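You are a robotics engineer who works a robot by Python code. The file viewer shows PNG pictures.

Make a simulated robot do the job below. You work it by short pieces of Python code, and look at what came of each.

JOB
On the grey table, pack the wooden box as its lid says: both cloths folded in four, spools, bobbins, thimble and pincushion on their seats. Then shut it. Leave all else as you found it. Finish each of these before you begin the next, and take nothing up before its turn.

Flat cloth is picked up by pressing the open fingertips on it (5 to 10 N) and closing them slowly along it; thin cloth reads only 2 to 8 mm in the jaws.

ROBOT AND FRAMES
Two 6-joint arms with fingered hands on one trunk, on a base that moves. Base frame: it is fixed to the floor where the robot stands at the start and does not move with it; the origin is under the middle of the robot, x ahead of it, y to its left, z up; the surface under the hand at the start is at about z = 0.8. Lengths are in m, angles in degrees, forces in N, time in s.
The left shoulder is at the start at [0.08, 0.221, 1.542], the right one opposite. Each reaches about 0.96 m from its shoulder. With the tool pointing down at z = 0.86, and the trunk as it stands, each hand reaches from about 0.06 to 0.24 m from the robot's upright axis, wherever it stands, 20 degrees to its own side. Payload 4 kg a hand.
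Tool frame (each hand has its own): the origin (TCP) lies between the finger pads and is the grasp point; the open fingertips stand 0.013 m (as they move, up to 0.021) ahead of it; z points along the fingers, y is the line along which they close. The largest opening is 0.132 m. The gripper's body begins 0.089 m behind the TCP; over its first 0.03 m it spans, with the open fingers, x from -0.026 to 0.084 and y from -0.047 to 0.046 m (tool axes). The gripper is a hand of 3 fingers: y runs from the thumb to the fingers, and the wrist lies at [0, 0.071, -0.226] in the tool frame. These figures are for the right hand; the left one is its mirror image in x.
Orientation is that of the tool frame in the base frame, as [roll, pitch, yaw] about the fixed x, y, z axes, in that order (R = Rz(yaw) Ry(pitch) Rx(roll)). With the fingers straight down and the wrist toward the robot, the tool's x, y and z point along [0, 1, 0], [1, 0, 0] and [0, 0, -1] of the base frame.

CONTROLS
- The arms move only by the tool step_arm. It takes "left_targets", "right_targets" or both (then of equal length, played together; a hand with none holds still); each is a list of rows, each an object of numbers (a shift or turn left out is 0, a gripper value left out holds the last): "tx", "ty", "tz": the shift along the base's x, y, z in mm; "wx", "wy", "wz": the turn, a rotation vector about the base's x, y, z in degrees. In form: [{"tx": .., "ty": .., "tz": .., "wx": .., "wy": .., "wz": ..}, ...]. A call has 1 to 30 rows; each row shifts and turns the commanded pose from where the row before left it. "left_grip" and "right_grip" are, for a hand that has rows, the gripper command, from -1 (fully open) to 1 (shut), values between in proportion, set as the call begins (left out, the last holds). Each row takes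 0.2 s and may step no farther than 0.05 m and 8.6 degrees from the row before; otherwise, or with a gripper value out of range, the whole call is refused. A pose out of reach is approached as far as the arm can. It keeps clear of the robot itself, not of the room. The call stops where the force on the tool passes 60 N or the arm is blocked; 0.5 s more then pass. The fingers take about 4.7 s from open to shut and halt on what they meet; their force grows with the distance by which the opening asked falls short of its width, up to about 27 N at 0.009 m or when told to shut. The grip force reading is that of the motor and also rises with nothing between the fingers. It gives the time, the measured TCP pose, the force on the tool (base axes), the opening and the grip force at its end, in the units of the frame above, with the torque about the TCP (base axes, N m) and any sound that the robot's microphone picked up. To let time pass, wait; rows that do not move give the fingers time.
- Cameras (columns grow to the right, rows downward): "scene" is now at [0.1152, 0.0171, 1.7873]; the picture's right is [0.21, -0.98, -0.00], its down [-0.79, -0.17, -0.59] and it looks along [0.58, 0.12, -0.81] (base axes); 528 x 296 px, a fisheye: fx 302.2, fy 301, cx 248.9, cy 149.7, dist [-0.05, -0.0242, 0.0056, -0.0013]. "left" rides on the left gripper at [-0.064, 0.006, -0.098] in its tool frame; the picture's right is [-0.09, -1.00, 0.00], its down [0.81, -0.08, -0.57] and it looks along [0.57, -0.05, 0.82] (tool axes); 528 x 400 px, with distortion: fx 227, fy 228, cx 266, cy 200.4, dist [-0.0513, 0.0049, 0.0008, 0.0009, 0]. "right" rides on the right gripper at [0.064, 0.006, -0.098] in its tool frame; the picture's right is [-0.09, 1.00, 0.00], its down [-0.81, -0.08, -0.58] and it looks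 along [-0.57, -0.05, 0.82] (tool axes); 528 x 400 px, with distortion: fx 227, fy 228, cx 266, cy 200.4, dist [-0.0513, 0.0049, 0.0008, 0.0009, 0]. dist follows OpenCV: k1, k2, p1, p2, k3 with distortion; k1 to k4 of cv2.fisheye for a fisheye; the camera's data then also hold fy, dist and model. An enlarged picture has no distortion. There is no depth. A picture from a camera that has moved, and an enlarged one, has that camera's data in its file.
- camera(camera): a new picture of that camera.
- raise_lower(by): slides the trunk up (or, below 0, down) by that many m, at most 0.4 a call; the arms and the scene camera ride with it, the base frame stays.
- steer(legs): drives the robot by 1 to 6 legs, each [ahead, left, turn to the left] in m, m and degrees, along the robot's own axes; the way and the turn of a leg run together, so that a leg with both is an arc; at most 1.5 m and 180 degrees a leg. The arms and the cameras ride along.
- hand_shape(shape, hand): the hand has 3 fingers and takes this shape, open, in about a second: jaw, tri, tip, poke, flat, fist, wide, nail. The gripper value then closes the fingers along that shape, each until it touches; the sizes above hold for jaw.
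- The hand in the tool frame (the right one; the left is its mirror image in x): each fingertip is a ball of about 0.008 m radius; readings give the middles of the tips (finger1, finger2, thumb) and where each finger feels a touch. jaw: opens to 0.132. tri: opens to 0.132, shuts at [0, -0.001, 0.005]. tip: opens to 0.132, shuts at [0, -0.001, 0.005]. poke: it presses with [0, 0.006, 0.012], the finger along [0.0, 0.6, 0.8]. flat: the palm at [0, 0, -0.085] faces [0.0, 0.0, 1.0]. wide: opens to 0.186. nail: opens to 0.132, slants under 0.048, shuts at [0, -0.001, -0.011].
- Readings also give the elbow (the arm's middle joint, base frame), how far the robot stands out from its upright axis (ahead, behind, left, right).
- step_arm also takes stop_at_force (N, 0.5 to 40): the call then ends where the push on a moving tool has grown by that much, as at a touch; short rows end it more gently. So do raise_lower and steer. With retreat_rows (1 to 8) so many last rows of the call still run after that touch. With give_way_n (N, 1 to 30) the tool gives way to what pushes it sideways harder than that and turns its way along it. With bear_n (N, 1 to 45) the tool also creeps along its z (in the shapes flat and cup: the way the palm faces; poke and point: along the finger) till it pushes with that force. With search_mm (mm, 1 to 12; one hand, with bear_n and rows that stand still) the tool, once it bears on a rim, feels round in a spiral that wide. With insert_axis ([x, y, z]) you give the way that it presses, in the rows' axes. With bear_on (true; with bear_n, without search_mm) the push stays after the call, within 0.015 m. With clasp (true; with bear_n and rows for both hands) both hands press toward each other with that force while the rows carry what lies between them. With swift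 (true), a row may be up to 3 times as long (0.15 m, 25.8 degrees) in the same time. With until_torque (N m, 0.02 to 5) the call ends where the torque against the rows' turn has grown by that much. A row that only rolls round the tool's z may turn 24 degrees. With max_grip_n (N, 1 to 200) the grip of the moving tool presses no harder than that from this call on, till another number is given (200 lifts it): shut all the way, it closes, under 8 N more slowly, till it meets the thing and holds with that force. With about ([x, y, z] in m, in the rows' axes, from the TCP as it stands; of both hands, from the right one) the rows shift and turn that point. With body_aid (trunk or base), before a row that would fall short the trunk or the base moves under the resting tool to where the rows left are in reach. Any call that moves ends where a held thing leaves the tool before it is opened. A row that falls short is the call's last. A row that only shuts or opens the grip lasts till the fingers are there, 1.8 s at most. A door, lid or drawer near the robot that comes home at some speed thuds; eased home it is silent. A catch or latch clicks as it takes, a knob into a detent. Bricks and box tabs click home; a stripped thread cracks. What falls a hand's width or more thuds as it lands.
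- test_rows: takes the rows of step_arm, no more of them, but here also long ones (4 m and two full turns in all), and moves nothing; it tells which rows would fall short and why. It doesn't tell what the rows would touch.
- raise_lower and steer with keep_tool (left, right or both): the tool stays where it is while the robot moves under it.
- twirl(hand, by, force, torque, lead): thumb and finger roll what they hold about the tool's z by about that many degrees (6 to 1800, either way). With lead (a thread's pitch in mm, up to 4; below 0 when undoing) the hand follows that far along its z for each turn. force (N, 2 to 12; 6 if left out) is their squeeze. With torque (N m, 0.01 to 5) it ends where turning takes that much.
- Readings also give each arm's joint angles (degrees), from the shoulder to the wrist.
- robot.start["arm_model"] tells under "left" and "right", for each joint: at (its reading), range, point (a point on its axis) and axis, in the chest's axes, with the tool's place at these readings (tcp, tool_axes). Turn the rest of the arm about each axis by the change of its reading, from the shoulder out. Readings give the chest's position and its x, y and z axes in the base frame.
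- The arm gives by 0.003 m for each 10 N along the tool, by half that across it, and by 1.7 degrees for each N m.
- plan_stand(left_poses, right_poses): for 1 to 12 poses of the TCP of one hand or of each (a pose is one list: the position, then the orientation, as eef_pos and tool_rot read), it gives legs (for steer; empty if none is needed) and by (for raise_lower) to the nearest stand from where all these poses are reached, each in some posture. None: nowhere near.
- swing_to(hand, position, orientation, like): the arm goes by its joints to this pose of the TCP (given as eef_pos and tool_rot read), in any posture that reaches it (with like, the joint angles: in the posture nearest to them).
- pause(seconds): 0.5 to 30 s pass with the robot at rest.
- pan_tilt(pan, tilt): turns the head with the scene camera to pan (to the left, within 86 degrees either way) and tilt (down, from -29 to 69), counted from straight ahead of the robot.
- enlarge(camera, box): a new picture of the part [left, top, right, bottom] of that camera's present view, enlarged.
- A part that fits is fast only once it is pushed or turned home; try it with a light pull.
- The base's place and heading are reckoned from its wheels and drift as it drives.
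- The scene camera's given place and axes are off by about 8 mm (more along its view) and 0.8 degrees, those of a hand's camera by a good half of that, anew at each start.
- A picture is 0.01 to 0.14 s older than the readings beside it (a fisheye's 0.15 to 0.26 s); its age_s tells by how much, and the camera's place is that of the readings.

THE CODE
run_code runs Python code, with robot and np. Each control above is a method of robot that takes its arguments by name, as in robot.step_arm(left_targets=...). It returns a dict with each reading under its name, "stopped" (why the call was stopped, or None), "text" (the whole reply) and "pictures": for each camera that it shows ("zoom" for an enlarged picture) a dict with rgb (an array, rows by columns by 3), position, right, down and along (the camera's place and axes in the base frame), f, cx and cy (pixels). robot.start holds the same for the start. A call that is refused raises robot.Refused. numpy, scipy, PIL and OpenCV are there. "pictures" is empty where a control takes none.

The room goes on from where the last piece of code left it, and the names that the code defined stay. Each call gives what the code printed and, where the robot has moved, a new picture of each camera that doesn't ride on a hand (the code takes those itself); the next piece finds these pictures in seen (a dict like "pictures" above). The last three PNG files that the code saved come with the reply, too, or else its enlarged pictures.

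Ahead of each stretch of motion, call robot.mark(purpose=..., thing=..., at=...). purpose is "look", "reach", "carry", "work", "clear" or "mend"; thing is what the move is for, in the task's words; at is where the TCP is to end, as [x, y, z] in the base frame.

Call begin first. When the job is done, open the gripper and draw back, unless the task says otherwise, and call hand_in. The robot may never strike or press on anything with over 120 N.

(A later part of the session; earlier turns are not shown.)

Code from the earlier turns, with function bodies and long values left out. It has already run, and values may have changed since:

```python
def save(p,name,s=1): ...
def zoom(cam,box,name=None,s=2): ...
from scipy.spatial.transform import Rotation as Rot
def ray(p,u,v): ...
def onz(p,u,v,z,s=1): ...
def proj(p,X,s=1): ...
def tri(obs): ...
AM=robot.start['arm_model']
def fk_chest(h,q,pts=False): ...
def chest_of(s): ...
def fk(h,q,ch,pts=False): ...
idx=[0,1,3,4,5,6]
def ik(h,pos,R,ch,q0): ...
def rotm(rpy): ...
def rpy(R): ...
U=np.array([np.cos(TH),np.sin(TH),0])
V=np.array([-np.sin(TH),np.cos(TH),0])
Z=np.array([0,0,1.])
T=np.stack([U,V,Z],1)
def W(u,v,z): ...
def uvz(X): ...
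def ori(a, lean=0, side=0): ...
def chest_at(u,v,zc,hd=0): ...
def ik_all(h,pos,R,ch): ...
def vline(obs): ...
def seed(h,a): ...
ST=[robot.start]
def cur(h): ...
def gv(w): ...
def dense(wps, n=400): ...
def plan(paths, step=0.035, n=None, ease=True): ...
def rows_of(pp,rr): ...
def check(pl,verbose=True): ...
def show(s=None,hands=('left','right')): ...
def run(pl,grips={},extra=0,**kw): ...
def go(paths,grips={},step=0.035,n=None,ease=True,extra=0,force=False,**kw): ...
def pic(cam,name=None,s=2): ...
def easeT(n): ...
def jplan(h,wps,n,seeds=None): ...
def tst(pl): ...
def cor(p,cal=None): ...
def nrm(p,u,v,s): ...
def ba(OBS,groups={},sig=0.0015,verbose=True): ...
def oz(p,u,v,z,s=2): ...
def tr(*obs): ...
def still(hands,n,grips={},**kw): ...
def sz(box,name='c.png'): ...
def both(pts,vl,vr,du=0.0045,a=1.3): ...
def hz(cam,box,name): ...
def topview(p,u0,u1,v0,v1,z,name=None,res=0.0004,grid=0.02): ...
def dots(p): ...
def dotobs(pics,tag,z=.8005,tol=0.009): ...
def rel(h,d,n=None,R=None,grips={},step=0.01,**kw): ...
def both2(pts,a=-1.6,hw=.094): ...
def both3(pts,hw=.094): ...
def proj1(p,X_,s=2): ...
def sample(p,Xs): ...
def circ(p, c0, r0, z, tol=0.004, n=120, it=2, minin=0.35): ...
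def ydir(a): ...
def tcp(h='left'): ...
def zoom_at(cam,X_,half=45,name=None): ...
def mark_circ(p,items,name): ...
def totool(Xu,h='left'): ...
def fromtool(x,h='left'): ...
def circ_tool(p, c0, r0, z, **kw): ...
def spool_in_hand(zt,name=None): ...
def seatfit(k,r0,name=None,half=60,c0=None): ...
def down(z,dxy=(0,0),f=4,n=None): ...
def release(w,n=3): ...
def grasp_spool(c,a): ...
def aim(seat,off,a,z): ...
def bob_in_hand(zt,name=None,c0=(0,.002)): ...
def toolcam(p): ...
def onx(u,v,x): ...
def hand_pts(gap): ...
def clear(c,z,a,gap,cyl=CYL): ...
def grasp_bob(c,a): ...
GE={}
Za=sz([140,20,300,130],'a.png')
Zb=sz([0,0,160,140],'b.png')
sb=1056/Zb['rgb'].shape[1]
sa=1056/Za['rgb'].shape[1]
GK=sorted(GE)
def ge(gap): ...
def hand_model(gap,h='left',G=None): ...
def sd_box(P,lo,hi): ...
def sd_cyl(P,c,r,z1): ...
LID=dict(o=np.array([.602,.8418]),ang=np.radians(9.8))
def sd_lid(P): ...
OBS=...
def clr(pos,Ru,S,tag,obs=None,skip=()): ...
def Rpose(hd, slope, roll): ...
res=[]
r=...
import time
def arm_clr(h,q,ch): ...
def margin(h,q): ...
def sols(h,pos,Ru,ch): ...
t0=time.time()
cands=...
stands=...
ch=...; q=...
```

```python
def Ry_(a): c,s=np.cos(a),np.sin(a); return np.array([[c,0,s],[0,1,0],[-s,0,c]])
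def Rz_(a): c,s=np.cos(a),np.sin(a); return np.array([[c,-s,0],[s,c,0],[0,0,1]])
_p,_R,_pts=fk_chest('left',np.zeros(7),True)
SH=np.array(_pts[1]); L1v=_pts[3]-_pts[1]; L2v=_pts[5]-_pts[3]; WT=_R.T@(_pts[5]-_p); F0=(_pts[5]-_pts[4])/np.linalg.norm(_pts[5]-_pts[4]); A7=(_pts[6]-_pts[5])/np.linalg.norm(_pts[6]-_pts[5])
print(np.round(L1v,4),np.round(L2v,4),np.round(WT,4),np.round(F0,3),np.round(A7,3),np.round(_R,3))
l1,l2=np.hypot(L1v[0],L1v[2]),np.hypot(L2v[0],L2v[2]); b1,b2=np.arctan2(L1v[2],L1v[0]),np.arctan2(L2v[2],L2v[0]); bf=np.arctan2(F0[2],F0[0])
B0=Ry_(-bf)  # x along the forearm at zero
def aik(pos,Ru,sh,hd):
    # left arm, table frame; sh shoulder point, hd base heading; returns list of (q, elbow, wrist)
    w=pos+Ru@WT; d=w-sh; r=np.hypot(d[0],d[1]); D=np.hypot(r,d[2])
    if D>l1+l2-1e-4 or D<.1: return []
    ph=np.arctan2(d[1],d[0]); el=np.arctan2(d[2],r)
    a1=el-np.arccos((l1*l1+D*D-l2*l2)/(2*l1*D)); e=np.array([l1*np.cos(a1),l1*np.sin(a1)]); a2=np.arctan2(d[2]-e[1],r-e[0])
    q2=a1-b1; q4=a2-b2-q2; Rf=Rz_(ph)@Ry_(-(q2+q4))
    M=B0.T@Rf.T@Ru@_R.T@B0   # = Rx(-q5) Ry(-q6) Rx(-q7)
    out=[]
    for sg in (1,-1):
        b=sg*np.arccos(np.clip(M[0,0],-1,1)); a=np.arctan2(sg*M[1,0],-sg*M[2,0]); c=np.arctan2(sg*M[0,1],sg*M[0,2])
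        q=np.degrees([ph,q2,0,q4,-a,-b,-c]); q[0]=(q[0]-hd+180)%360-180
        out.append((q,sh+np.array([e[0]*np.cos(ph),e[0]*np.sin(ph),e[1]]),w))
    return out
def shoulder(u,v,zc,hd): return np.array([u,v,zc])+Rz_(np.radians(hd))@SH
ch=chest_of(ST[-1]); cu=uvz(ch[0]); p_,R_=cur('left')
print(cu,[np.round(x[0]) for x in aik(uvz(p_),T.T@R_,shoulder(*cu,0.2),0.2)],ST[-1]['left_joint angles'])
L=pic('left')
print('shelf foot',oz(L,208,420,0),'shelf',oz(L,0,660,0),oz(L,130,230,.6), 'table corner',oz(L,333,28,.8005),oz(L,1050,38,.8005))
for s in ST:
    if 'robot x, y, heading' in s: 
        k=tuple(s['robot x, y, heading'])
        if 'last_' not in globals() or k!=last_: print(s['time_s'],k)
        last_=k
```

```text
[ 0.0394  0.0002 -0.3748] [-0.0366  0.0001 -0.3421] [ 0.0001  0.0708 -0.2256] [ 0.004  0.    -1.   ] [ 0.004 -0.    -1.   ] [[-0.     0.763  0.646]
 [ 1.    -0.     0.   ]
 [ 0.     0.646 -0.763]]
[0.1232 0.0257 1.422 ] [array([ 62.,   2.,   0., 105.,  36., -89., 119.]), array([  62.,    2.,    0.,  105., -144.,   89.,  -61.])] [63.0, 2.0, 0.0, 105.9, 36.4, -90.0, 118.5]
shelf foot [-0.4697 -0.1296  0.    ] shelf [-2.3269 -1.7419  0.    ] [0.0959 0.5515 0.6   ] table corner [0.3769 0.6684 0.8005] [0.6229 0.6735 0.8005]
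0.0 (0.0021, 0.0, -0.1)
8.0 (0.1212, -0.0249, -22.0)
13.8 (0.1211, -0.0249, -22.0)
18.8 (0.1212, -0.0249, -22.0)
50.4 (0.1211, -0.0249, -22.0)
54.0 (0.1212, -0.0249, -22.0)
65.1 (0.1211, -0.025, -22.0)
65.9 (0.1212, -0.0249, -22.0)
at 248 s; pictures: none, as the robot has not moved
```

```python
OBS['table']=lambda P:sd_box(P,[.379,-.26,.70],[.805,.672,.8005])
OBS['spools']=lambda P:np.minimum(np.minimum(sd_cyl(P,(.5546,.6337),.0165,.877),sd_cyl(P,(.4994,.633),.0165,.877)),sd_cyl(P,(.4446,.6324),.0165,.877))
RG=np.array(AM['left']['range'])
def orit(a,lean=0,side=0): return T.T@ori(a,lean,side)
def tilt(a,th,hd):
    # vertical hand of heading a, its body then leaned by th toward table heading hd
    ax=np.array([-np.sin(np.radians(hd)),np.cos(np.radians(hd)),0]); return Rot.from_rotvec(ax*np.radians(th)).as_matrix()@orit(a)
TT=np.linspace(0,1,8)[:,None]
def arm_ok(pos,Ru,sh,hd):
    o=aik(pos,Ru,sh,hd)
    if not o: return -99,-9,None
    q,e,w=o[0] if o[0][0][5]<0 else o[1]
    m=min(np.minimum(q-RG[:,0],RG[:,1]-q)[idx].min(),q[3]-15)
    P=np.r_[sh*(1-TT)+e*TT,e*(1-TT)+w*TT]; r=np.r_[np.full(8,.068),[.075,.068,.06,.052,.05,.05,.05,.05]]
    c=min((OBS[k](P)-r).min() for k in ('lid','table','t2','spools'))
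    return m,c,q
OPT={}
# press pose on the bobbin
L_=[]
for gap in (.132,.11,.09,.07,.055):
    S,tag=hand_model(gap); tip=S[0,:3]
    for hd in range(170,251,5):
        for sl in range(10,46,5):
            for ro in range(0,70,10):
                Ru=Rpose(hd,sl,ro); pos=np.array([.645,.378,.8197])-Ru@tip; c=clr(pos,Ru,S,tag)
                if c[0]>.0015:
                    c2=clr(pos+[.04,.01,0],Ru,S,tag,obs=('t2','thimble','pin','table'),skip=[('table','th')])
                    if c2[0]>.008: L_.append((c[0],pos,Ru,(gap,hd,sl,ro,c,c2)))
L_.sort(key=lambda x:-x[0]); OPT['press']=L_; print(len(L_)); [print(x[3]) for x in L_[:12]]
def cands(P,gap,obs,need,ths):
    S,tag=hand_model(gap); out=[]
    for a in range(-180,180,15):
        for th in ths:
            got=[]
            for hd in ([0] if th==0 else range(-180,180,30)):
                Ru=tilt(a,th,hd); c=clr(np.array(P),Ru,S,tag,obs=obs)
                if c[0]>need: got.append((c[0],np.array(P),Ru,(a,th,hd,c)))
            if got: out.append(max(got,key=lambda x:x[0])); break
    return out
OPT['bob']=cands((.73,.41,.8148),.032,('lid','thimble','pin','t2'),.008,(0,))
OPT['bobp']=cands((.4996,.5889,.852),.021,('lid','spools'),.004,(0,))
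OPT['thi']=cands((.70,.33,.816),.034,('lid','t2'),.008,(0,5,10))
OPT['thip']=cands((.4555,.5412,.852),.03,('lid','spools'),.008,(0,))
OPT['pin']=cands((.69,.53,.816),.056,('lid',),.006,(10,15,20,25,30))
OPT['pinp']=cands((.543,.5445,.855),.05,('lid','spools'),.008,(0,))
for k in list(OPT)[1:]: print(k,[x[3][:3] for x in OPT[k]])
```

```text
172
(0.07, 200, 10, 40, (0.0045, 'lid', 'th'), (0.0092, 'table', 'th2'))
(0.07, 205, 10, 40, (0.0044, 'lid', 'th'), (0.0092, 'table', 'th2'))
(0.07, 210, 10, 40, (0.0043, 'lid', 'th'), (0.0092, 'table', 'th2'))
(0.07, 215, 10, 40, (0.0043, 'lid', 'th'), (0.0092, 'table', 'th2'))
(0.07, 220, 10, 40, (0.0042, 'lid', 'th'), (0.0092, 'table', 'th2'))
(0.055, 195, 15, 40, (0.0042, 'lid', 'th'), (0.0084, 't2', 'box'))
(0.09, 200, 10, 50, (0.0041, 'lid', 'th'), (0.0101, 'table', 'th2'))
(0.09, 205, 10, 50, (0.004, 'lid', 'th'), (0.0101, 'table', 'th2'))
(0.07, 205, 10, 30, (0.004, 'lid', 'th'), (0.0082, 't2', 'palm'))
(0.07, 225, 10, 40, (0.004, 'lid', 'th'), (0.0092, 'table', 'th2'))
(0.09, 210, 10, 50, (0.0039, 'lid', 'th'), (0.0101, 'table', 'th2'))
(0.07, 210, 10, 30, (0.0039, 'lid', 'th'), (0.0099, 'table', 'th2'))
bob [(-15, 0, 0), (0, 0, 0), (15, 0, 0), (30, 0, 0), (45, 0, 0)]
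bobp [(-180, 0, 0), (-165, 0, 0), (-150, 0, 0), (-30, 0, 0), (-15, 0, 0), (0, 0, 0), (15, 0, 0)]
thi [(-90, 10, -60), (-75, 10, 0), (30, 10, -30)]
thip [(-180, 0, 0), (-165, 0, 0), (-150, 0, 0), (-135, 0, 0), (-120, 0, 0), (-105, 0, 0), (-90, 0, 0), (-75, 0, 0), (-60, 0, 0), (-45, 0, 0), (-30, 0, 0), (-15, 0, 0), (0, 0, 0), (15, 0, 0), (30, 0, 0), (45, 0, 0), (60, 0, 0), (75, 0, 0), (90, 0, 0), (105, 0, 0), (120, 0, 0), (135, 0, 0), (150, 0, 0), (165, 0, 0)]
pin [(-45, 30, 0), (45, 30, 0), (60, 20, 0), (75, 20, 0), (90, 20, 0), (105, 20, 0)]
pinp [(-150, 0, 0), (-135, 0, 0), (-120, 0, 0), (-105, 0, 0), (-90, 0, 0), (-75, 0, 0), (-60, 0, 0), (135, 0, 0), (150, 0, 0)]
at 248 s; pictures: none, as the robot has not moved
```

```python
def best(k,sh,hd=-90,top=None):
    b=(-99,)
    for c,pos,Ru,info in OPT[k][:top]:
        if k=='press' and c<.0025: continue
        m,ca,q=arm_ok(pos,Ru,sh,hd); sc=min(m,ca*500)
        if sc>b[0]: b=(sc,m,ca,q,info)
    return b
t0=time.time()
for sv in (.89,.82):
  for su in (.6,.7,.8,.9):
    for sz_ in (1.32,1.42,1.5,1.58):
        sh=np.array([su,sv,sz_]); print(sh,' '.join('%s %3.0f'%(k,best(k,sh)[0]) for k in OPT))
print(time.time()-t0)
```

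```text
[0.6  0.89 1.32] press   1 bob -19 bobp   8 thi -12 thip  23 pin  12 pinp  17
[0.6  0.89 1.42] press  16 bob   1 bobp  13 thi   7 thip  36 pin  14 pinp  31
[0.6  0.89 1.5 ] press   1 bob  21 bobp  16 thi -99 thip  45 pin  19 pinp  39
[0.6  0.89 1.58] press -99 bob  14 bobp  19 thi -99 thip  55 pin  19 pinp  46
[0.7  0.89 1.32] press  23 bob   5 bobp  -5 thi  -9 thip  24 pin  24 pinp   9
[0.7  0.89 1.42] press  21 bob   7 bobp   3 thi  16 thip  31 pin  31 pinp  17
[0.7  0.89 1.5 ] press  29 bob  29 bobp  11 thi -99 thip  40 pin  32 pinp  27
[0.7  0.89 1.58] press -99 bob  24 bobp  19 thi -99 thip  52 pin  33 pinp  37
[0.8  0.89 1.32] press  34 bob  28 bobp -15 thi  22 thip  12 pin  34 pinp  -0
[0.8  0.89 1.42] press  43 bob  31 bobp  -3 thi  31 thip  19 pin  46 pinp   7
[0.8  0.89 1.5 ] press  36 bob  34 bobp   8 thi   8 thip  34 pin  50 pinp  19
[0.8  0.89 1.58] press -99 bob  25 bobp  17 thi -99 thip  41 pin  40 pinp  35
[0.9  0.89 1.32] press  43 bob  30 bobp -17 thi  31 thip   3 pin  26 pinp  -9
[0.9  0.89 1.42] press  52 bob  33 bobp  -2 thi  31 thip  19 pin  42 pinp   6
[0.9  0.89 1.5 ] press  35 bob  34 bobp  10 thi -99 thip  33 pin  58 pinp  21
[0.9  0.89 1.58] press -99 bob  24 bobp  17 thi -99 thip  18 pin  40 pinp  18
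[0.6  0.82 1.32] press  -9 bob -24 bobp   8 thi -36 thip  15 pin   5 pinp  12
[0.6  0.82 1.42] press  10 bob -14 bobp  13 thi  -6 thip  29 pin   3 pinp  26
[0.6  0.82 1.5 ] press  21 bob  12 bobp  16 thi  16 thip  42 pin   9 pinp  36
[0.6  0.82 1.58] press -99 bob  25 bobp  19 thi -99 thip  52 pin  27 pinp  43
[0.7  0.82 1.32] press  17 bob   0 bobp -10 thi -10 thip  13 pin  19 pinp   4
[0.7  0.82 1.42] press  11 bob   1 bobp   1 thi  -3 thip  18 pin  23 pinp   9
[0.7  0.82 1.5 ] press  29 bob  23 bobp  10 thi  24 thip  30 pin  25 pinp  21
[0.7  0.82 1.58] press -99 bob  33 bobp  17 thi -99 thip  45 pin  35 pinp  34
[0.8  0.82 1.32] press  33 bob  26 bobp -19 thi  24 thip  -0 pin  25 pinp  -9
[0.8  0.82 1.42] press  42 bob  30 bobp  -5 thi  26 thip   5 pin  42 pinp  -2
[0.8  0.82 1.5 ] press  44 bob  33 bobp   6 thi  31 thip  24 pin  48 pinp  13
[0.8  0.82 1.58] press  17 bob  34 bobp  15 thi -99 thip  43 pin  50 pinp  31
[0.9  0.82 1.32] press  43 bob  30 bobp -18 thi  31 thip  -9 pin  25 pinp -15
[0.9  0.82 1.42] press  53 bob  33 bobp  -4 thi  31 thip   7 pin  42 pinp  -1
[0.9  0.82 1.5 ] press  51 bob  34 bobp   7 thi  31 thip  30 pin  50 pinp  15
[0.9  0.82 1.58] press  15 bob  34 bobp  15 thi -99 thip  33 pin  51 pinp  31
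0.6497781276702881
at 248 s; pictures: none, as the robot has not moved
```

```python
robot.mark(purpose='reach', thing='blue bobbin', at=list(W(0.70,0.36,0.85)))
ST.append(robot.raise_lower(by=0.08)); show()
robot.mark(purpose='look', thing='floor left of the table', at=list(cur('left')[0]))
ST.append(robot.pan_tilt(pan=80,tilt=52))
S1=pic('scene','s.png')
im=topview(S1,-0.6,1.3,0.2,2.0,0.0,'a.png',res=0.002,grid=0.2)
```

```text
t 249.5 stopped: None
left uvz [0.4472 0.5889 0.9707] a 175.8 zaxis [ 0. -0. -1.] F [-0.1 -0.1 -0.4] gap 0.022 gf 0.1 q [ 63.   2.   0. 106.  36. -90. 118.]
right uvz [ 0.5443 -0.1953  1.0198] a -0.2 zaxis [ 0.883 -0.003 -0.469] F [ 0.5 -0.1  0.6] gap 0.0173 gf 0.1 q [  0. -32.   0. 133.   0. -78.   0.]
at 251 s; pictures: scene, s.png, a.png
```

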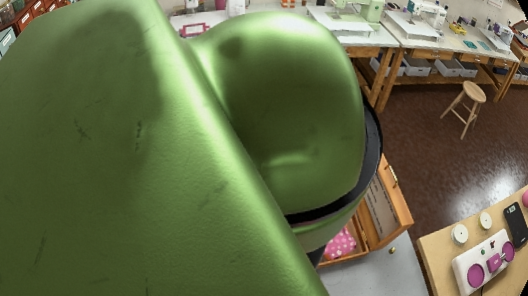

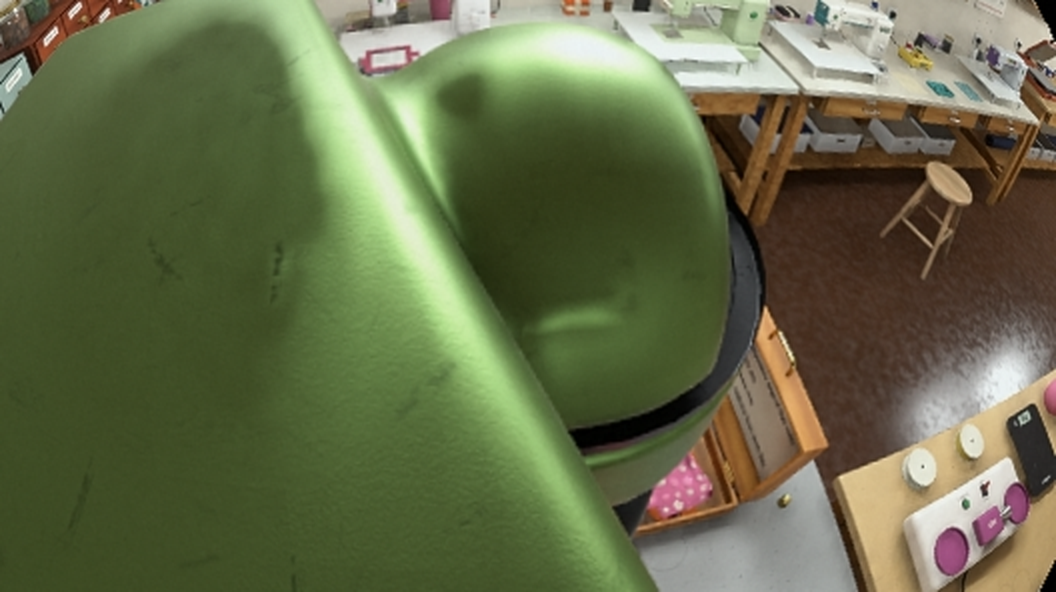

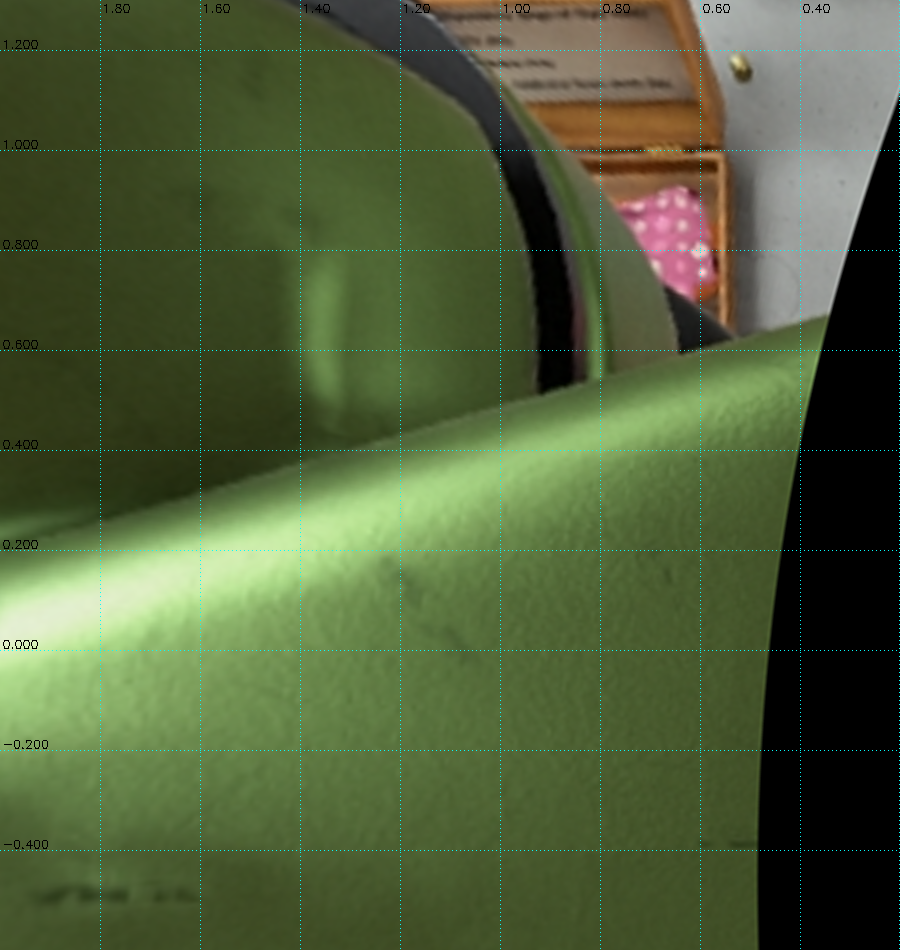

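```python
ST.append(robot.pan_tilt(pan=16,tilt=66))
L=pic('left','l.png'); S2=pic('scene')
im=topview(L,-0.6,0.8,-0.2,1.2,0.0,'a.png',res=0.002,grid=0.2)
def twist(s,e,h0,h1):
    th=np.radians(h1-h0); d=Rz_(-np.radians(h0))[:2,:2]@(np.array(e)-s)
    J=np.array([[np.sin(th),-(1-np.cos(th))],[1-np.cos(th),np.sin(th)]])/th if abs(th)>1e-6 else np.eye(2)
    return np.linalg.solve(J,d)
def along(s,h0,v,dh,t):
    th=np.radians(dh*t)
    J=np.array([[np.sin(th),-(1-np.cos(th))],[1-np.cos(th),np.sin(th)]])/th if abs(th)>1e-6 else np.eye(2)
    return np.array(s)+Rz_(np.radians(h0))[:2,:2]@J@(np.array(v)*t),h0+dh*t
s1=np.array([.07,.66]); e1=np.array([.57,.985]); v=twist(s1,e1,0,-105); print(v)
ang=np.linspace(0,2*np.pi,72); foot=np.stack([np.sign(np.cos(ang))*.15+.1*np.cos(ang),np.sign(np.sin(ang))*.17+.1*np.sin(ang)],1)
for t in np.linspace(0,1,9):
    p,h=along(s1,0,v,-105,t); Rm=Rz_(np.radians(h))[:2,:2]
    f=p+foot@Rm.T; c=sd_box(np.c_[f,np.full(72,.75)],[.379,-.26,.70],[.805,.672,.8005]).min()
    rh=p+Rm@[.44,-.22]; rc=p+Rm@[.37,-.12]; lh=p+Rm@[.325,.62]; le=p+Rm@[.10,.27]; re=p+Rm@[-.25,-.22]
    print('%.2f'%t,np.round(p,2),round(h),'base clr %.3f'%c,'rh',np.round(rh,2),'%.2f'%sd_lid(np.array([[*rh,1.02],[*rc,1.08]])).min(),'lh',np.round(lh,2),'r elbow',np.round(re,2))
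```

```text
[0.0538 0.6867]
0.00 [0.07 0.66] 0 base clr 0.059 rh [0.51 0.44] 0.12 lh [0.4  1.28] r elbow [-0.18  0.44]
0.12 [0.09 0.74] -13 base clr 0.051 rh [0.46 0.43] 0.17 lh [0.54 1.27] r elbow [-0.21  0.59]
0.25 [0.12 0.82] -26 base clr 0.052 rh [0.42 0.43] 0.21 lh [0.69 1.24] r elbow [-0.2   0.74]
0.38 [0.17 0.89] -39 base clr 0.062 rh [0.37 0.44] 0.25 lh [0.82 1.16] r elbow [-0.16  0.88]
0.50 [0.24 0.95] -52 base clr 0.075 rh [0.33 0.46] 0.27 lh [0.93 1.07] r elbow [-0.09  1.01]
0.62 [0.32 0.98] -66 base clr 0.084 rh [0.3  0.49] 0.28 lh [1.02 0.94] r elbow [0.01 1.12]
0.75 [0.4 1. ] -79 base clr 0.087 rh [0.27 0.53] 0.28 lh [1.07 0.81] r elbow [0.14 1.21]
0.88 [0.49 1.  ] -92 base clr 0.077 rh [0.25 0.57] 0.28 lh [1.1  0.66] r elbow [0.27 1.26]
1.00 [0.57 0.98] -105 base clr 0.024 rh [0.24 0.62] 0.28 lh [1.08 0.51] r elbow [0.42 1.28]
at 253 s; pictures: scene, l.png, a.png
```

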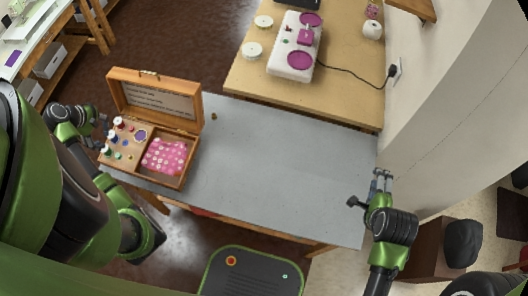

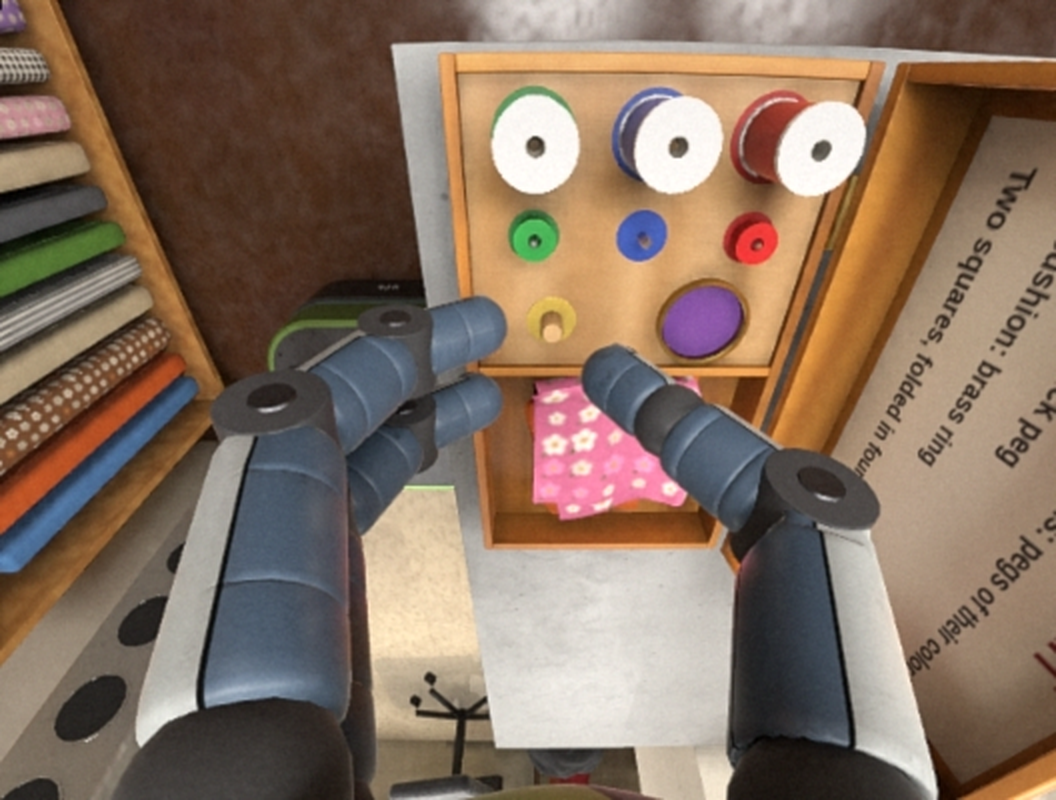

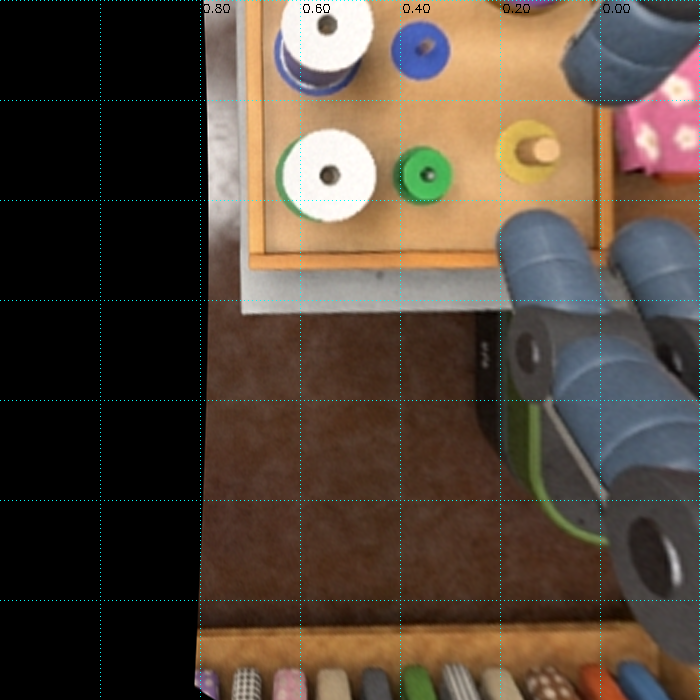

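```python
Lref=L
robot.mark(purpose='reach', thing='blue bobbin', at=list(W(0.70,0.36,0.85)))
ST.append(robot.steer(legs=[[-0.051,0.634,0]])); show(); print(uvz(ST[-1]['chest position']),ST[-1]['robot x, y, heading'])
L=pic('left','l.png'); S3=pic('scene')
im=topview(L,-0.6,1.3,0.3,1.7,0.0,'a.png',res=0.002,grid=0.2)
```

```text
t 257.0 stopped: None
left uvz [0.3944 1.2182 0.9721] a 176.0 zaxis [-0.  0. -1.] F [ 0.1  0.2 -0.3] gap 0.022 gf 0.2 q [ 63.   2.   0. 106.  36. -90. 119.]
right uvz [0.4939 0.4347 1.0197] a -0.1 zaxis [ 0.883 -0.002 -0.469] F [0.3 0.  0.4] gap 0.0173 gf 0.0 q [  0. -32.   0. 133.   0. -78.   0.]
[0.072  0.6544 1.5016] [0.3114, 0.5797, -21.8]
at 257 s; pictures: scene, l.png, a.png
```

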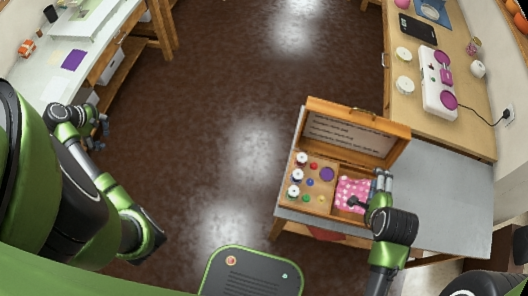

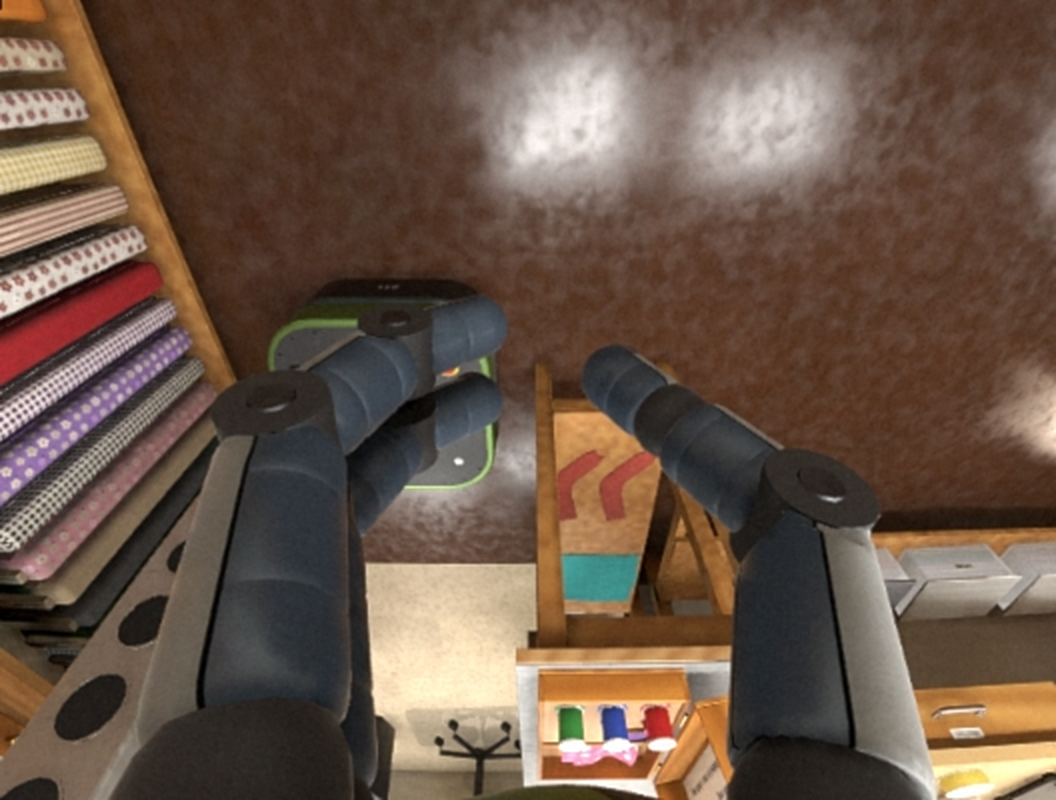

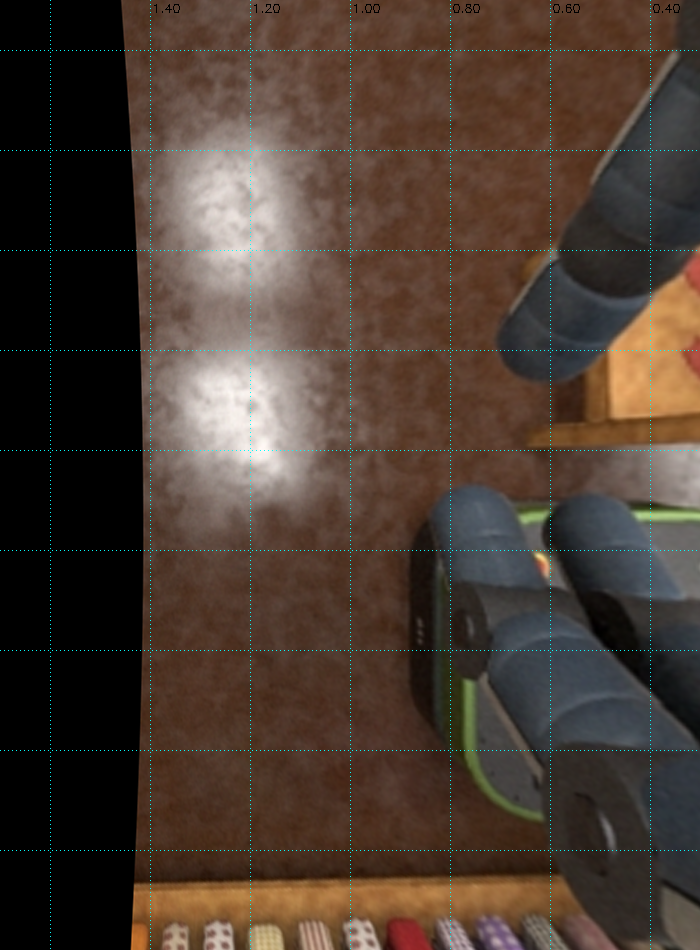

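```python
for z in (.8,.85,.9): print(z,np.round(oz(S3,387,100,z,1),3),np.round(oz(S3,383,20,z,1),3))
cu=uvz(ST[-1]['chest position']); h0=ST[-1]['robot x, y, heading'][2]+22.2
v=twist(cu[:2]-[.001,0],[.57,.975],h0,-105); print(v,h0)
ST.append(robot.steer(legs=[[float(v[0]),float(v[1]),float(-105-h0)]])); show(); print(uvz(ST[-1]['chest position']),ST[-1]['robot x, y, heading'])
L=pic('left','l.png'); S4=pic('scene','s.png')
```

```text
0.8 [0.938 0.35  0.8  ] [1.465 0.376 0.8  ]
0.85 [0.896 0.368 0.85 ] [1.394 0.392 0.85 ]
0.9 [0.855 0.386 0.9  ] [1.324 0.409 0.9  ]
[0.0596 0.6832] 0.3999999999999986
t 261.9 stopped: None
left uvz [1.0378 0.5235 0.9718] a 71.9 zaxis [-0. -0. -1.] F [ 0.4 -0.1 -0.9] gap 0.022 gf 0.0 q [ 63.   2.   0. 106.  36. -90. 119.]
right uvz [0.2538 0.6183 1.0199] a -104.1 zaxis [-0.215 -0.856 -0.469] F [ 0.1 -1.   0.9] gap 0.0173 gf 0.0 q [  0. -32.   0. 133.   0. -78.   0.]
[0.57   0.9739 1.5016] [0.8982, 0.6863, -126.2]
at 262 s; pictures: scene, l.png, s.png
```

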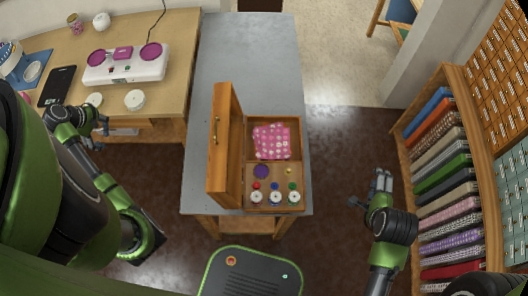

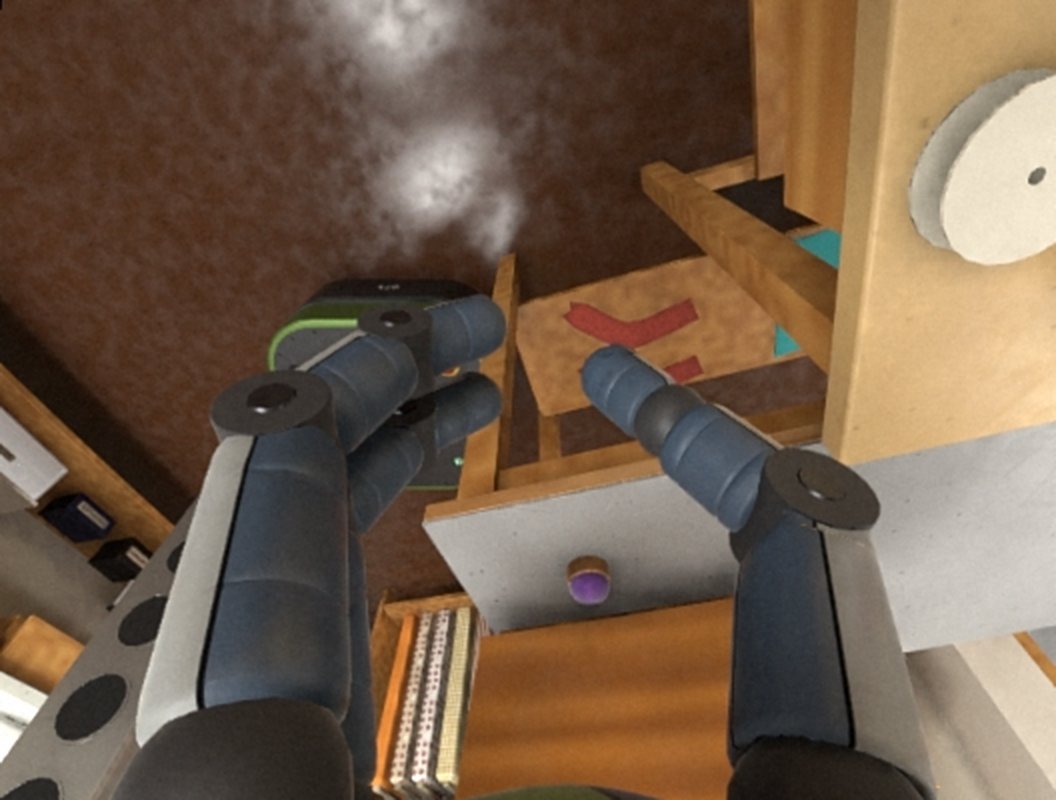

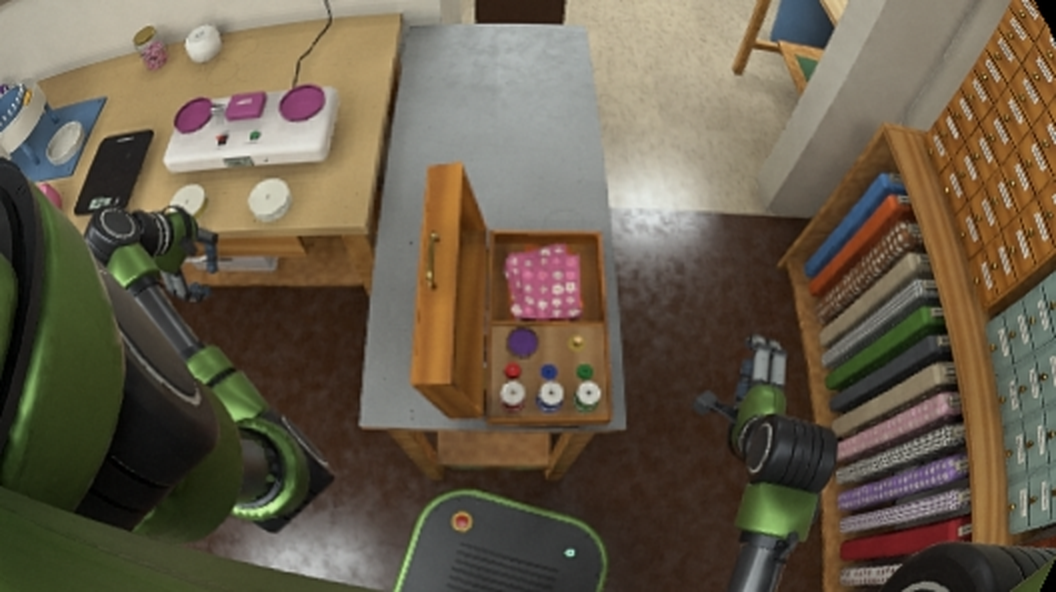

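```python
Zs=sz([195,70,325,220],'a.png'); ss=1056/max(Zs['rgb'].shape[:2]); print(Zs['rgb'].shape)
im=topview(Zs,0.36,0.66,0.31,0.70,.84,'b.png',res=0.0004,grid=0.02)
for nm,c,r,z in (('red',(.5546,.6337),.0165,.877),('blue',(.4994,.633),.0165,.877),('green',(.4446,.6324),.0165,.877)):
    best_=None
    for du in np.arange(-.024,.025,.006):
        for dv in np.arange(-.024,.025,.006):
            f=circ(Zs,(c[0]+du,c[1]+dv),r,z,tol=.004,it=2,minin=.6)
            if f and (best_ is None or f[2]>best_[2]): best_=f
    print(nm,best_, None if best_ is None else np.round(best_[0]-c,4))
print('t2 corner',tr((S4,368,232),(L,842,462)))
print('table corner',tr((S4,361,424),(L,425,521)))
Zl=hz('left',[215,255,375,375],'c.png')
```

```text
(528, 528, 3)
red (array([0.5635, 0.6379]), np.float64(0.01657405358728546), np.float64(0.975)) [0.0089 0.0042]
blue (array([0.508 , 0.6352]), np.float64(0.01662933096679582), np.float64(0.9916666666666667)) [0.0086 0.0022]
green (array([0.4539, 0.6324]), np.float64(0.016603787690211133), np.float64(1.0)) [0.0093 0.    ]
t2 corner (array([0.8304, 0.3477, 0.8301]), array([5.4, 5.4]))
table corner (array([0.8005, 0.683 , 0.7958]), array([0.6, 0.6]))
at 262 s; pictures: a.png, b.png, c.png
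```

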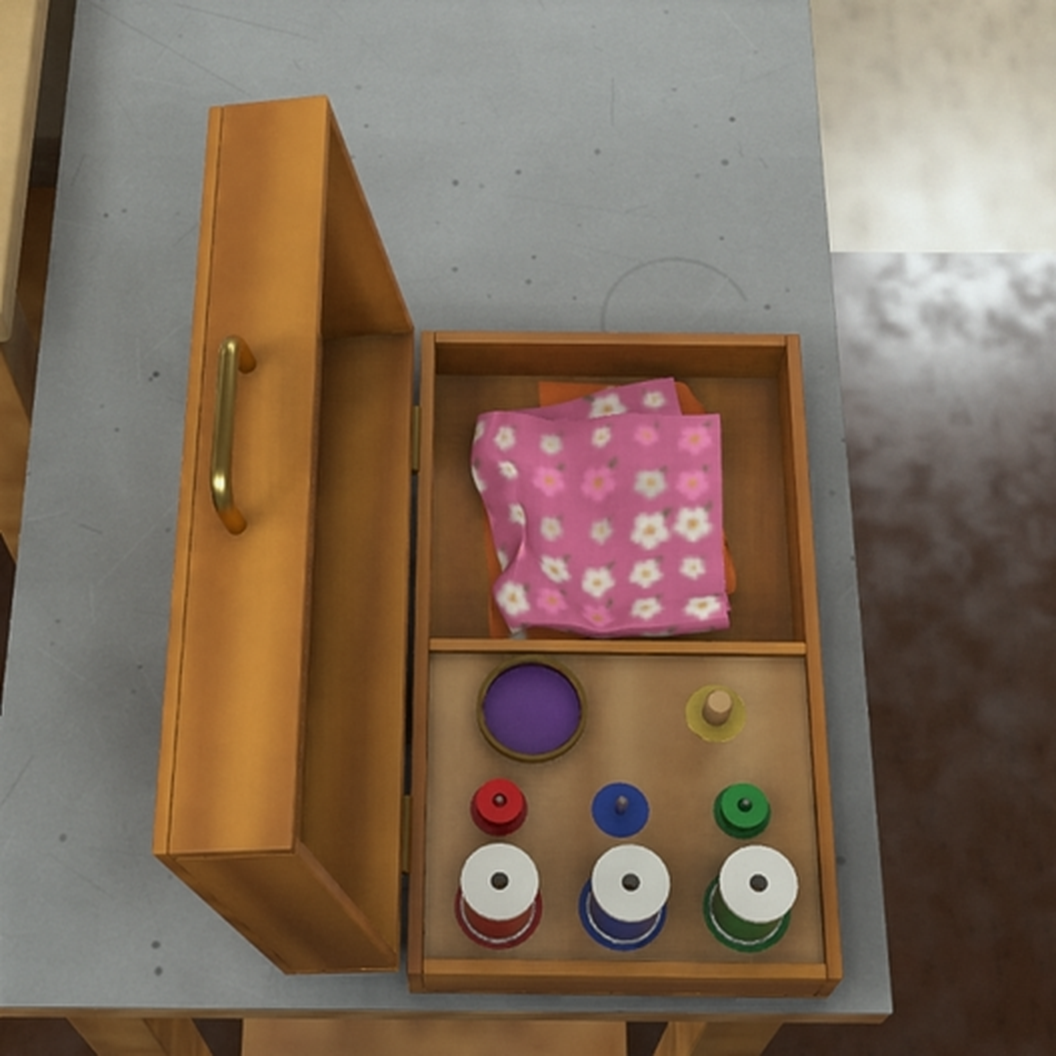

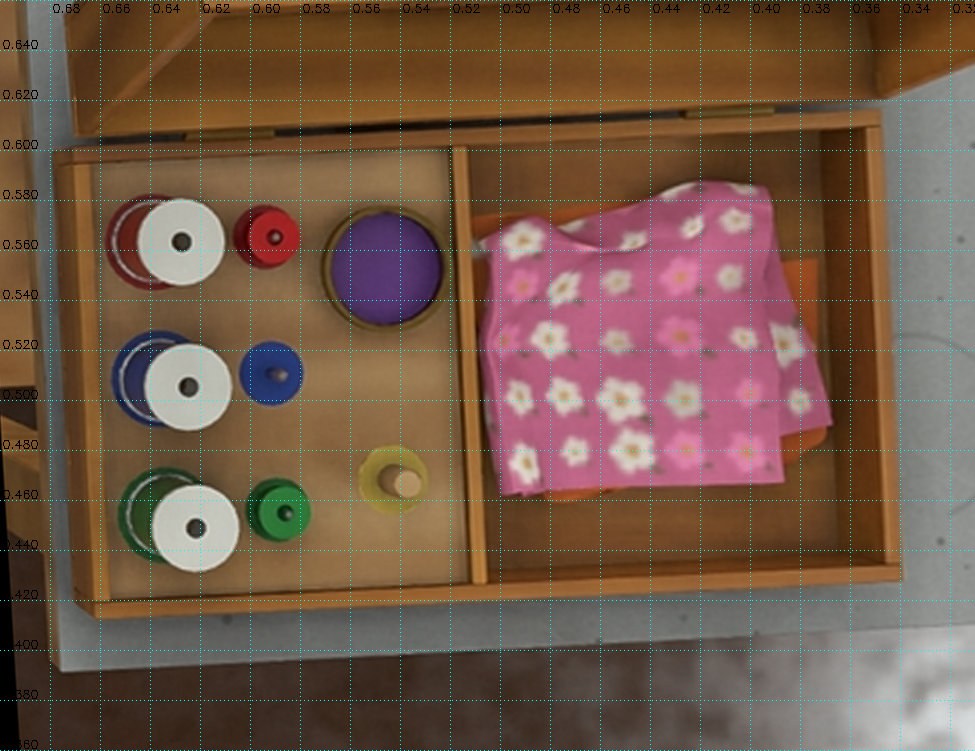

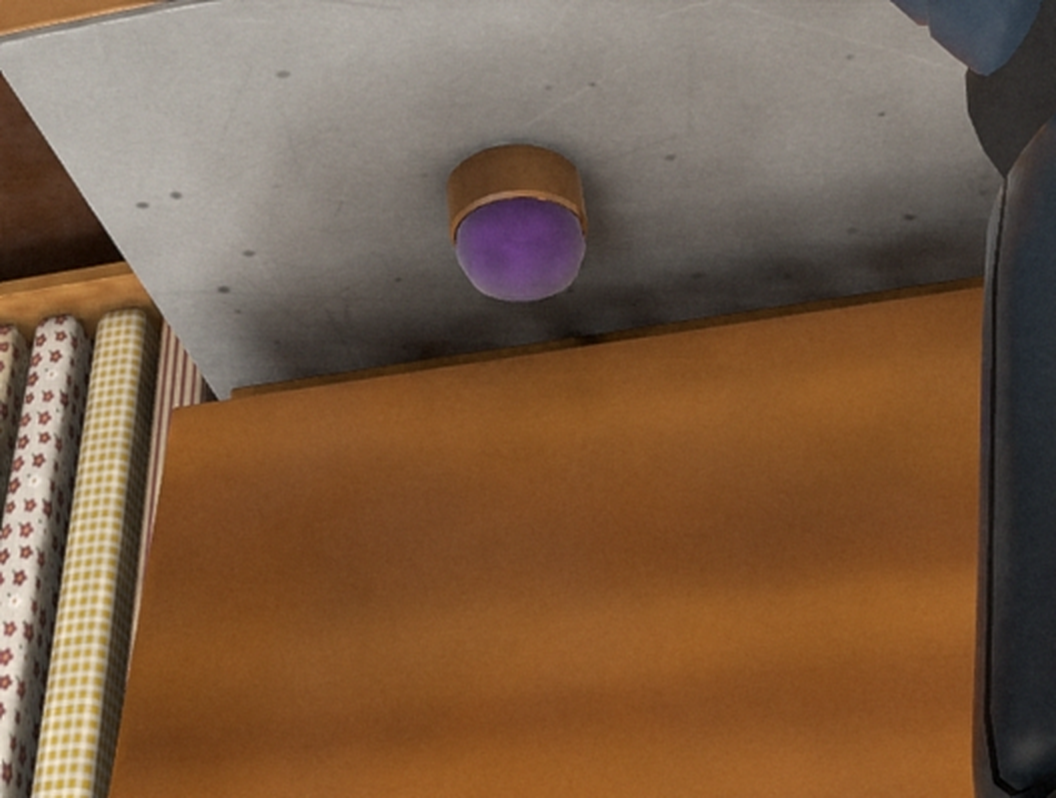

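```python
print(U,V,Z)
Told=T.copy(); pb=Told@np.array([.5085,.6352,0]); T=Told@Rz_(np.radians(2.7)); U,V=T[:,0].copy(),T[:,1].copy()
OFFb=pb-T@np.array([.4995,.633,0]); print(OFFb)
def sh_(p): 
    if not p.get('shifted'): p['position']=np.array(p['position'])-OFFb; p['shifted']=True
    return p
_zoom0=zoom
def zoom(cam,box,name=None): return sh_(_zoom0(cam,box,name))
def pic(cam,name=None,s=2):
    p=sh_(robot.camera(camera=cam)['pictures'][cam]); p['cam']=cam
    if name: save(p,name,s)
    return p
def cur(h):
    s=ST[-1]; return np.array(s[h+'_eef_pos'])-OFFb,rotm(s[h+'_tool_rot'])
def tcp(h='left'): return uvz(cur(h)[0])
def chest_of(s): return np.array(s['chest position'])-OFFb,np.array(s['chest axes']).T
def show(s=None,hands=('left','right')):
    s=s or ST[-1]
    print('t',s['time_s'],'stopped:',s['stopped'])
    for h in hands:
        R=T.T@rotm(s[h+'_tool_rot'])
        print(h,'uvz',np.round(uvz(np.array(s[h+'_eef_pos'])-OFFb),4),'a %.1f'%np.degrees(np.arctan2(R[1,1],R[0,1])),'zaxis',np.round(R[:,2],3),'F',np.round(uvz(s[h+'_contact_force']),1),'gap',s[h+'_finger_gap'],'gf',s[h+'_gripper_force'],'q',np.round(s[h+'_joint angles']))
    for k in s:
        if 'sound' in k or 'touch' in k or 'hear' in k: print(k,s[k])
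def mk(purpose,thing,P): robot.mark(purpose=purpose,thing=thing,at=[float(x) for x in W(*P)+OFFb])
for p in (Zs,Zl,L,S4): sh_(p)
show(); ch=chest_of(ST[-1]); HD=np.degrees(np.arctan2(*(T.T@ch[1])[[1,0],0])); SHL=shoulder(*uvz(ch[0]),HD); print(uvz(ch[0]),HD,SHL)
for nm,c,r,z in (('red',(.5546,.6337),.0165,.877),('green',(.4446,.6324),.0165,.877),('pb',(.4996,.5889),.0129,.8358),('th',(.4555,.5412),.0138,.8358),('ring',(.543,.5445),.026,.846)):
    print(nm,circ(Zs,c,r,z,tol=.003,it=2,minin=.3))
print('lid top back left',tr((Zs,153,853),(L,440,800)) if 0 else '')
print('lid bottom back left',tr((Zs,286,973),(Zl,173,409)))
print('lid corners z=1.02',[np.round(oz(Zs,x,y,1.022),4) for x,y in ((153,853),(295,850),(210,107),(327,96))])
print('box corners',[np.round(oz(Zs,x,y,.84),4) for x,y in ((410,975),(842,978),(421,332),(800,335))])
print('lid edge',[np.round(oz(Zl,x,y,.8333),4) for x,y in ((173,409),(600,343),(980,288))])
print('pin base',circ(Zl,(.70,.53),.021,.8005,tol=.006,minin=.2),[np.round(oz(Zl,x,y,z),4) for x,y,z in ((515,144,.8005),(517,190,.818),(447,195,.805),(583,190,.805))])
print('t2',[np.round(oz(S4,x,y,.83),3) for x,y in ((368,232),(402,15),(220,232))],'reel',oz(S4,269,196,.86), 'table',[np.round(oz(S4,x,y,.8005),3) for x,y in ((361,424),(378,240),(626,427))])
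```

```text
[ 0.9259 -0.3778  0.    ] [0.3778 0.9259 0.    ] [0. 0. 1.]
[ 0.0287 -0.034   0.    ]
t 261.9 stopped: None
left uvz [1.023  0.4965 0.9718] a 69.2 zaxis [-0. -0. -1.] F [ 0.3 -0.1 -0.9] gap 0.022 gf 0.0 q [ 63.   2.   0. 106.  36. -90. 119.]
right uvz [0.2443 0.6281 1.0199] a -106.8 zaxis [-0.255 -0.845 -0.469] F [ 0.1 -1.   0.9] gap 0.0173 gf 0.0 q [  0. -32.   0. 133.   0. -78.   0.]
[0.5768 0.9685 1.5016] -106.39003936295519 [0.7674 0.8353 1.5021]
red (array([0.5546, 0.6331]), np.float64(0.016563475322065112), np.float64(0.975))
green (array([0.4448, 0.6328]), np.float64(0.01660098330056274), np.float64(1.0))
pb (array([0.4994, 0.5881]), np.float64(0.012889801539950186), np.float64(0.9916666666666667))
th (array([0.4543, 0.5414]), np.float64(0.013960871112412784), np.float64(0.575))
ring (array([0.5414, 0.5444]), np.float64(0.024579468092189024), np.float64(0.575))
lid top back left 
lid bottom back left (array([0.6469, 0.6628, 0.8326]), array([0.7, 0.7]))
lid corners z=1.02 [array([0.6792, 0.6644, 1.022 ]), array([0.6291, 0.6627, 1.022 ]), array([0.6791, 0.3422, 1.022 ]), array([0.6303, 0.3361, 1.022 ])]
box corners [array([0.5926, 0.6653, 0.84  ]), array([0.405 , 0.6643, 0.84  ]), array([0.5939, 0.3416, 0.84  ]), array([0.4043, 0.3415, 0.84  ])]
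lid edge [array([0.6476, 0.6617, 0.8333]), array([0.649 , 0.5215, 0.8333]), array([0.6481, 0.408 , 0.8333])]
pin base None [array([0.7083, 0.5324, 0.8005]), array([0.711, 0.533, 0.818]), array([0.6952, 0.5571, 0.805 ]), array([0.6861, 0.5161, 0.805 ])]
t2 [array([0.807, 0.337, 0.83 ]), array([ 0.814, -0.268,  0.83 ]), array([1.102, 0.33 , 0.83 ])] reel [0.9985 0.2739 0.86  ] table [array([0.792, 0.667, 0.8  ]), array([0.794, 0.336, 0.8  ]), array([0.378, 0.667, 0.8  ])]
at 262 s; pictures: none, as the robot has not moved
```

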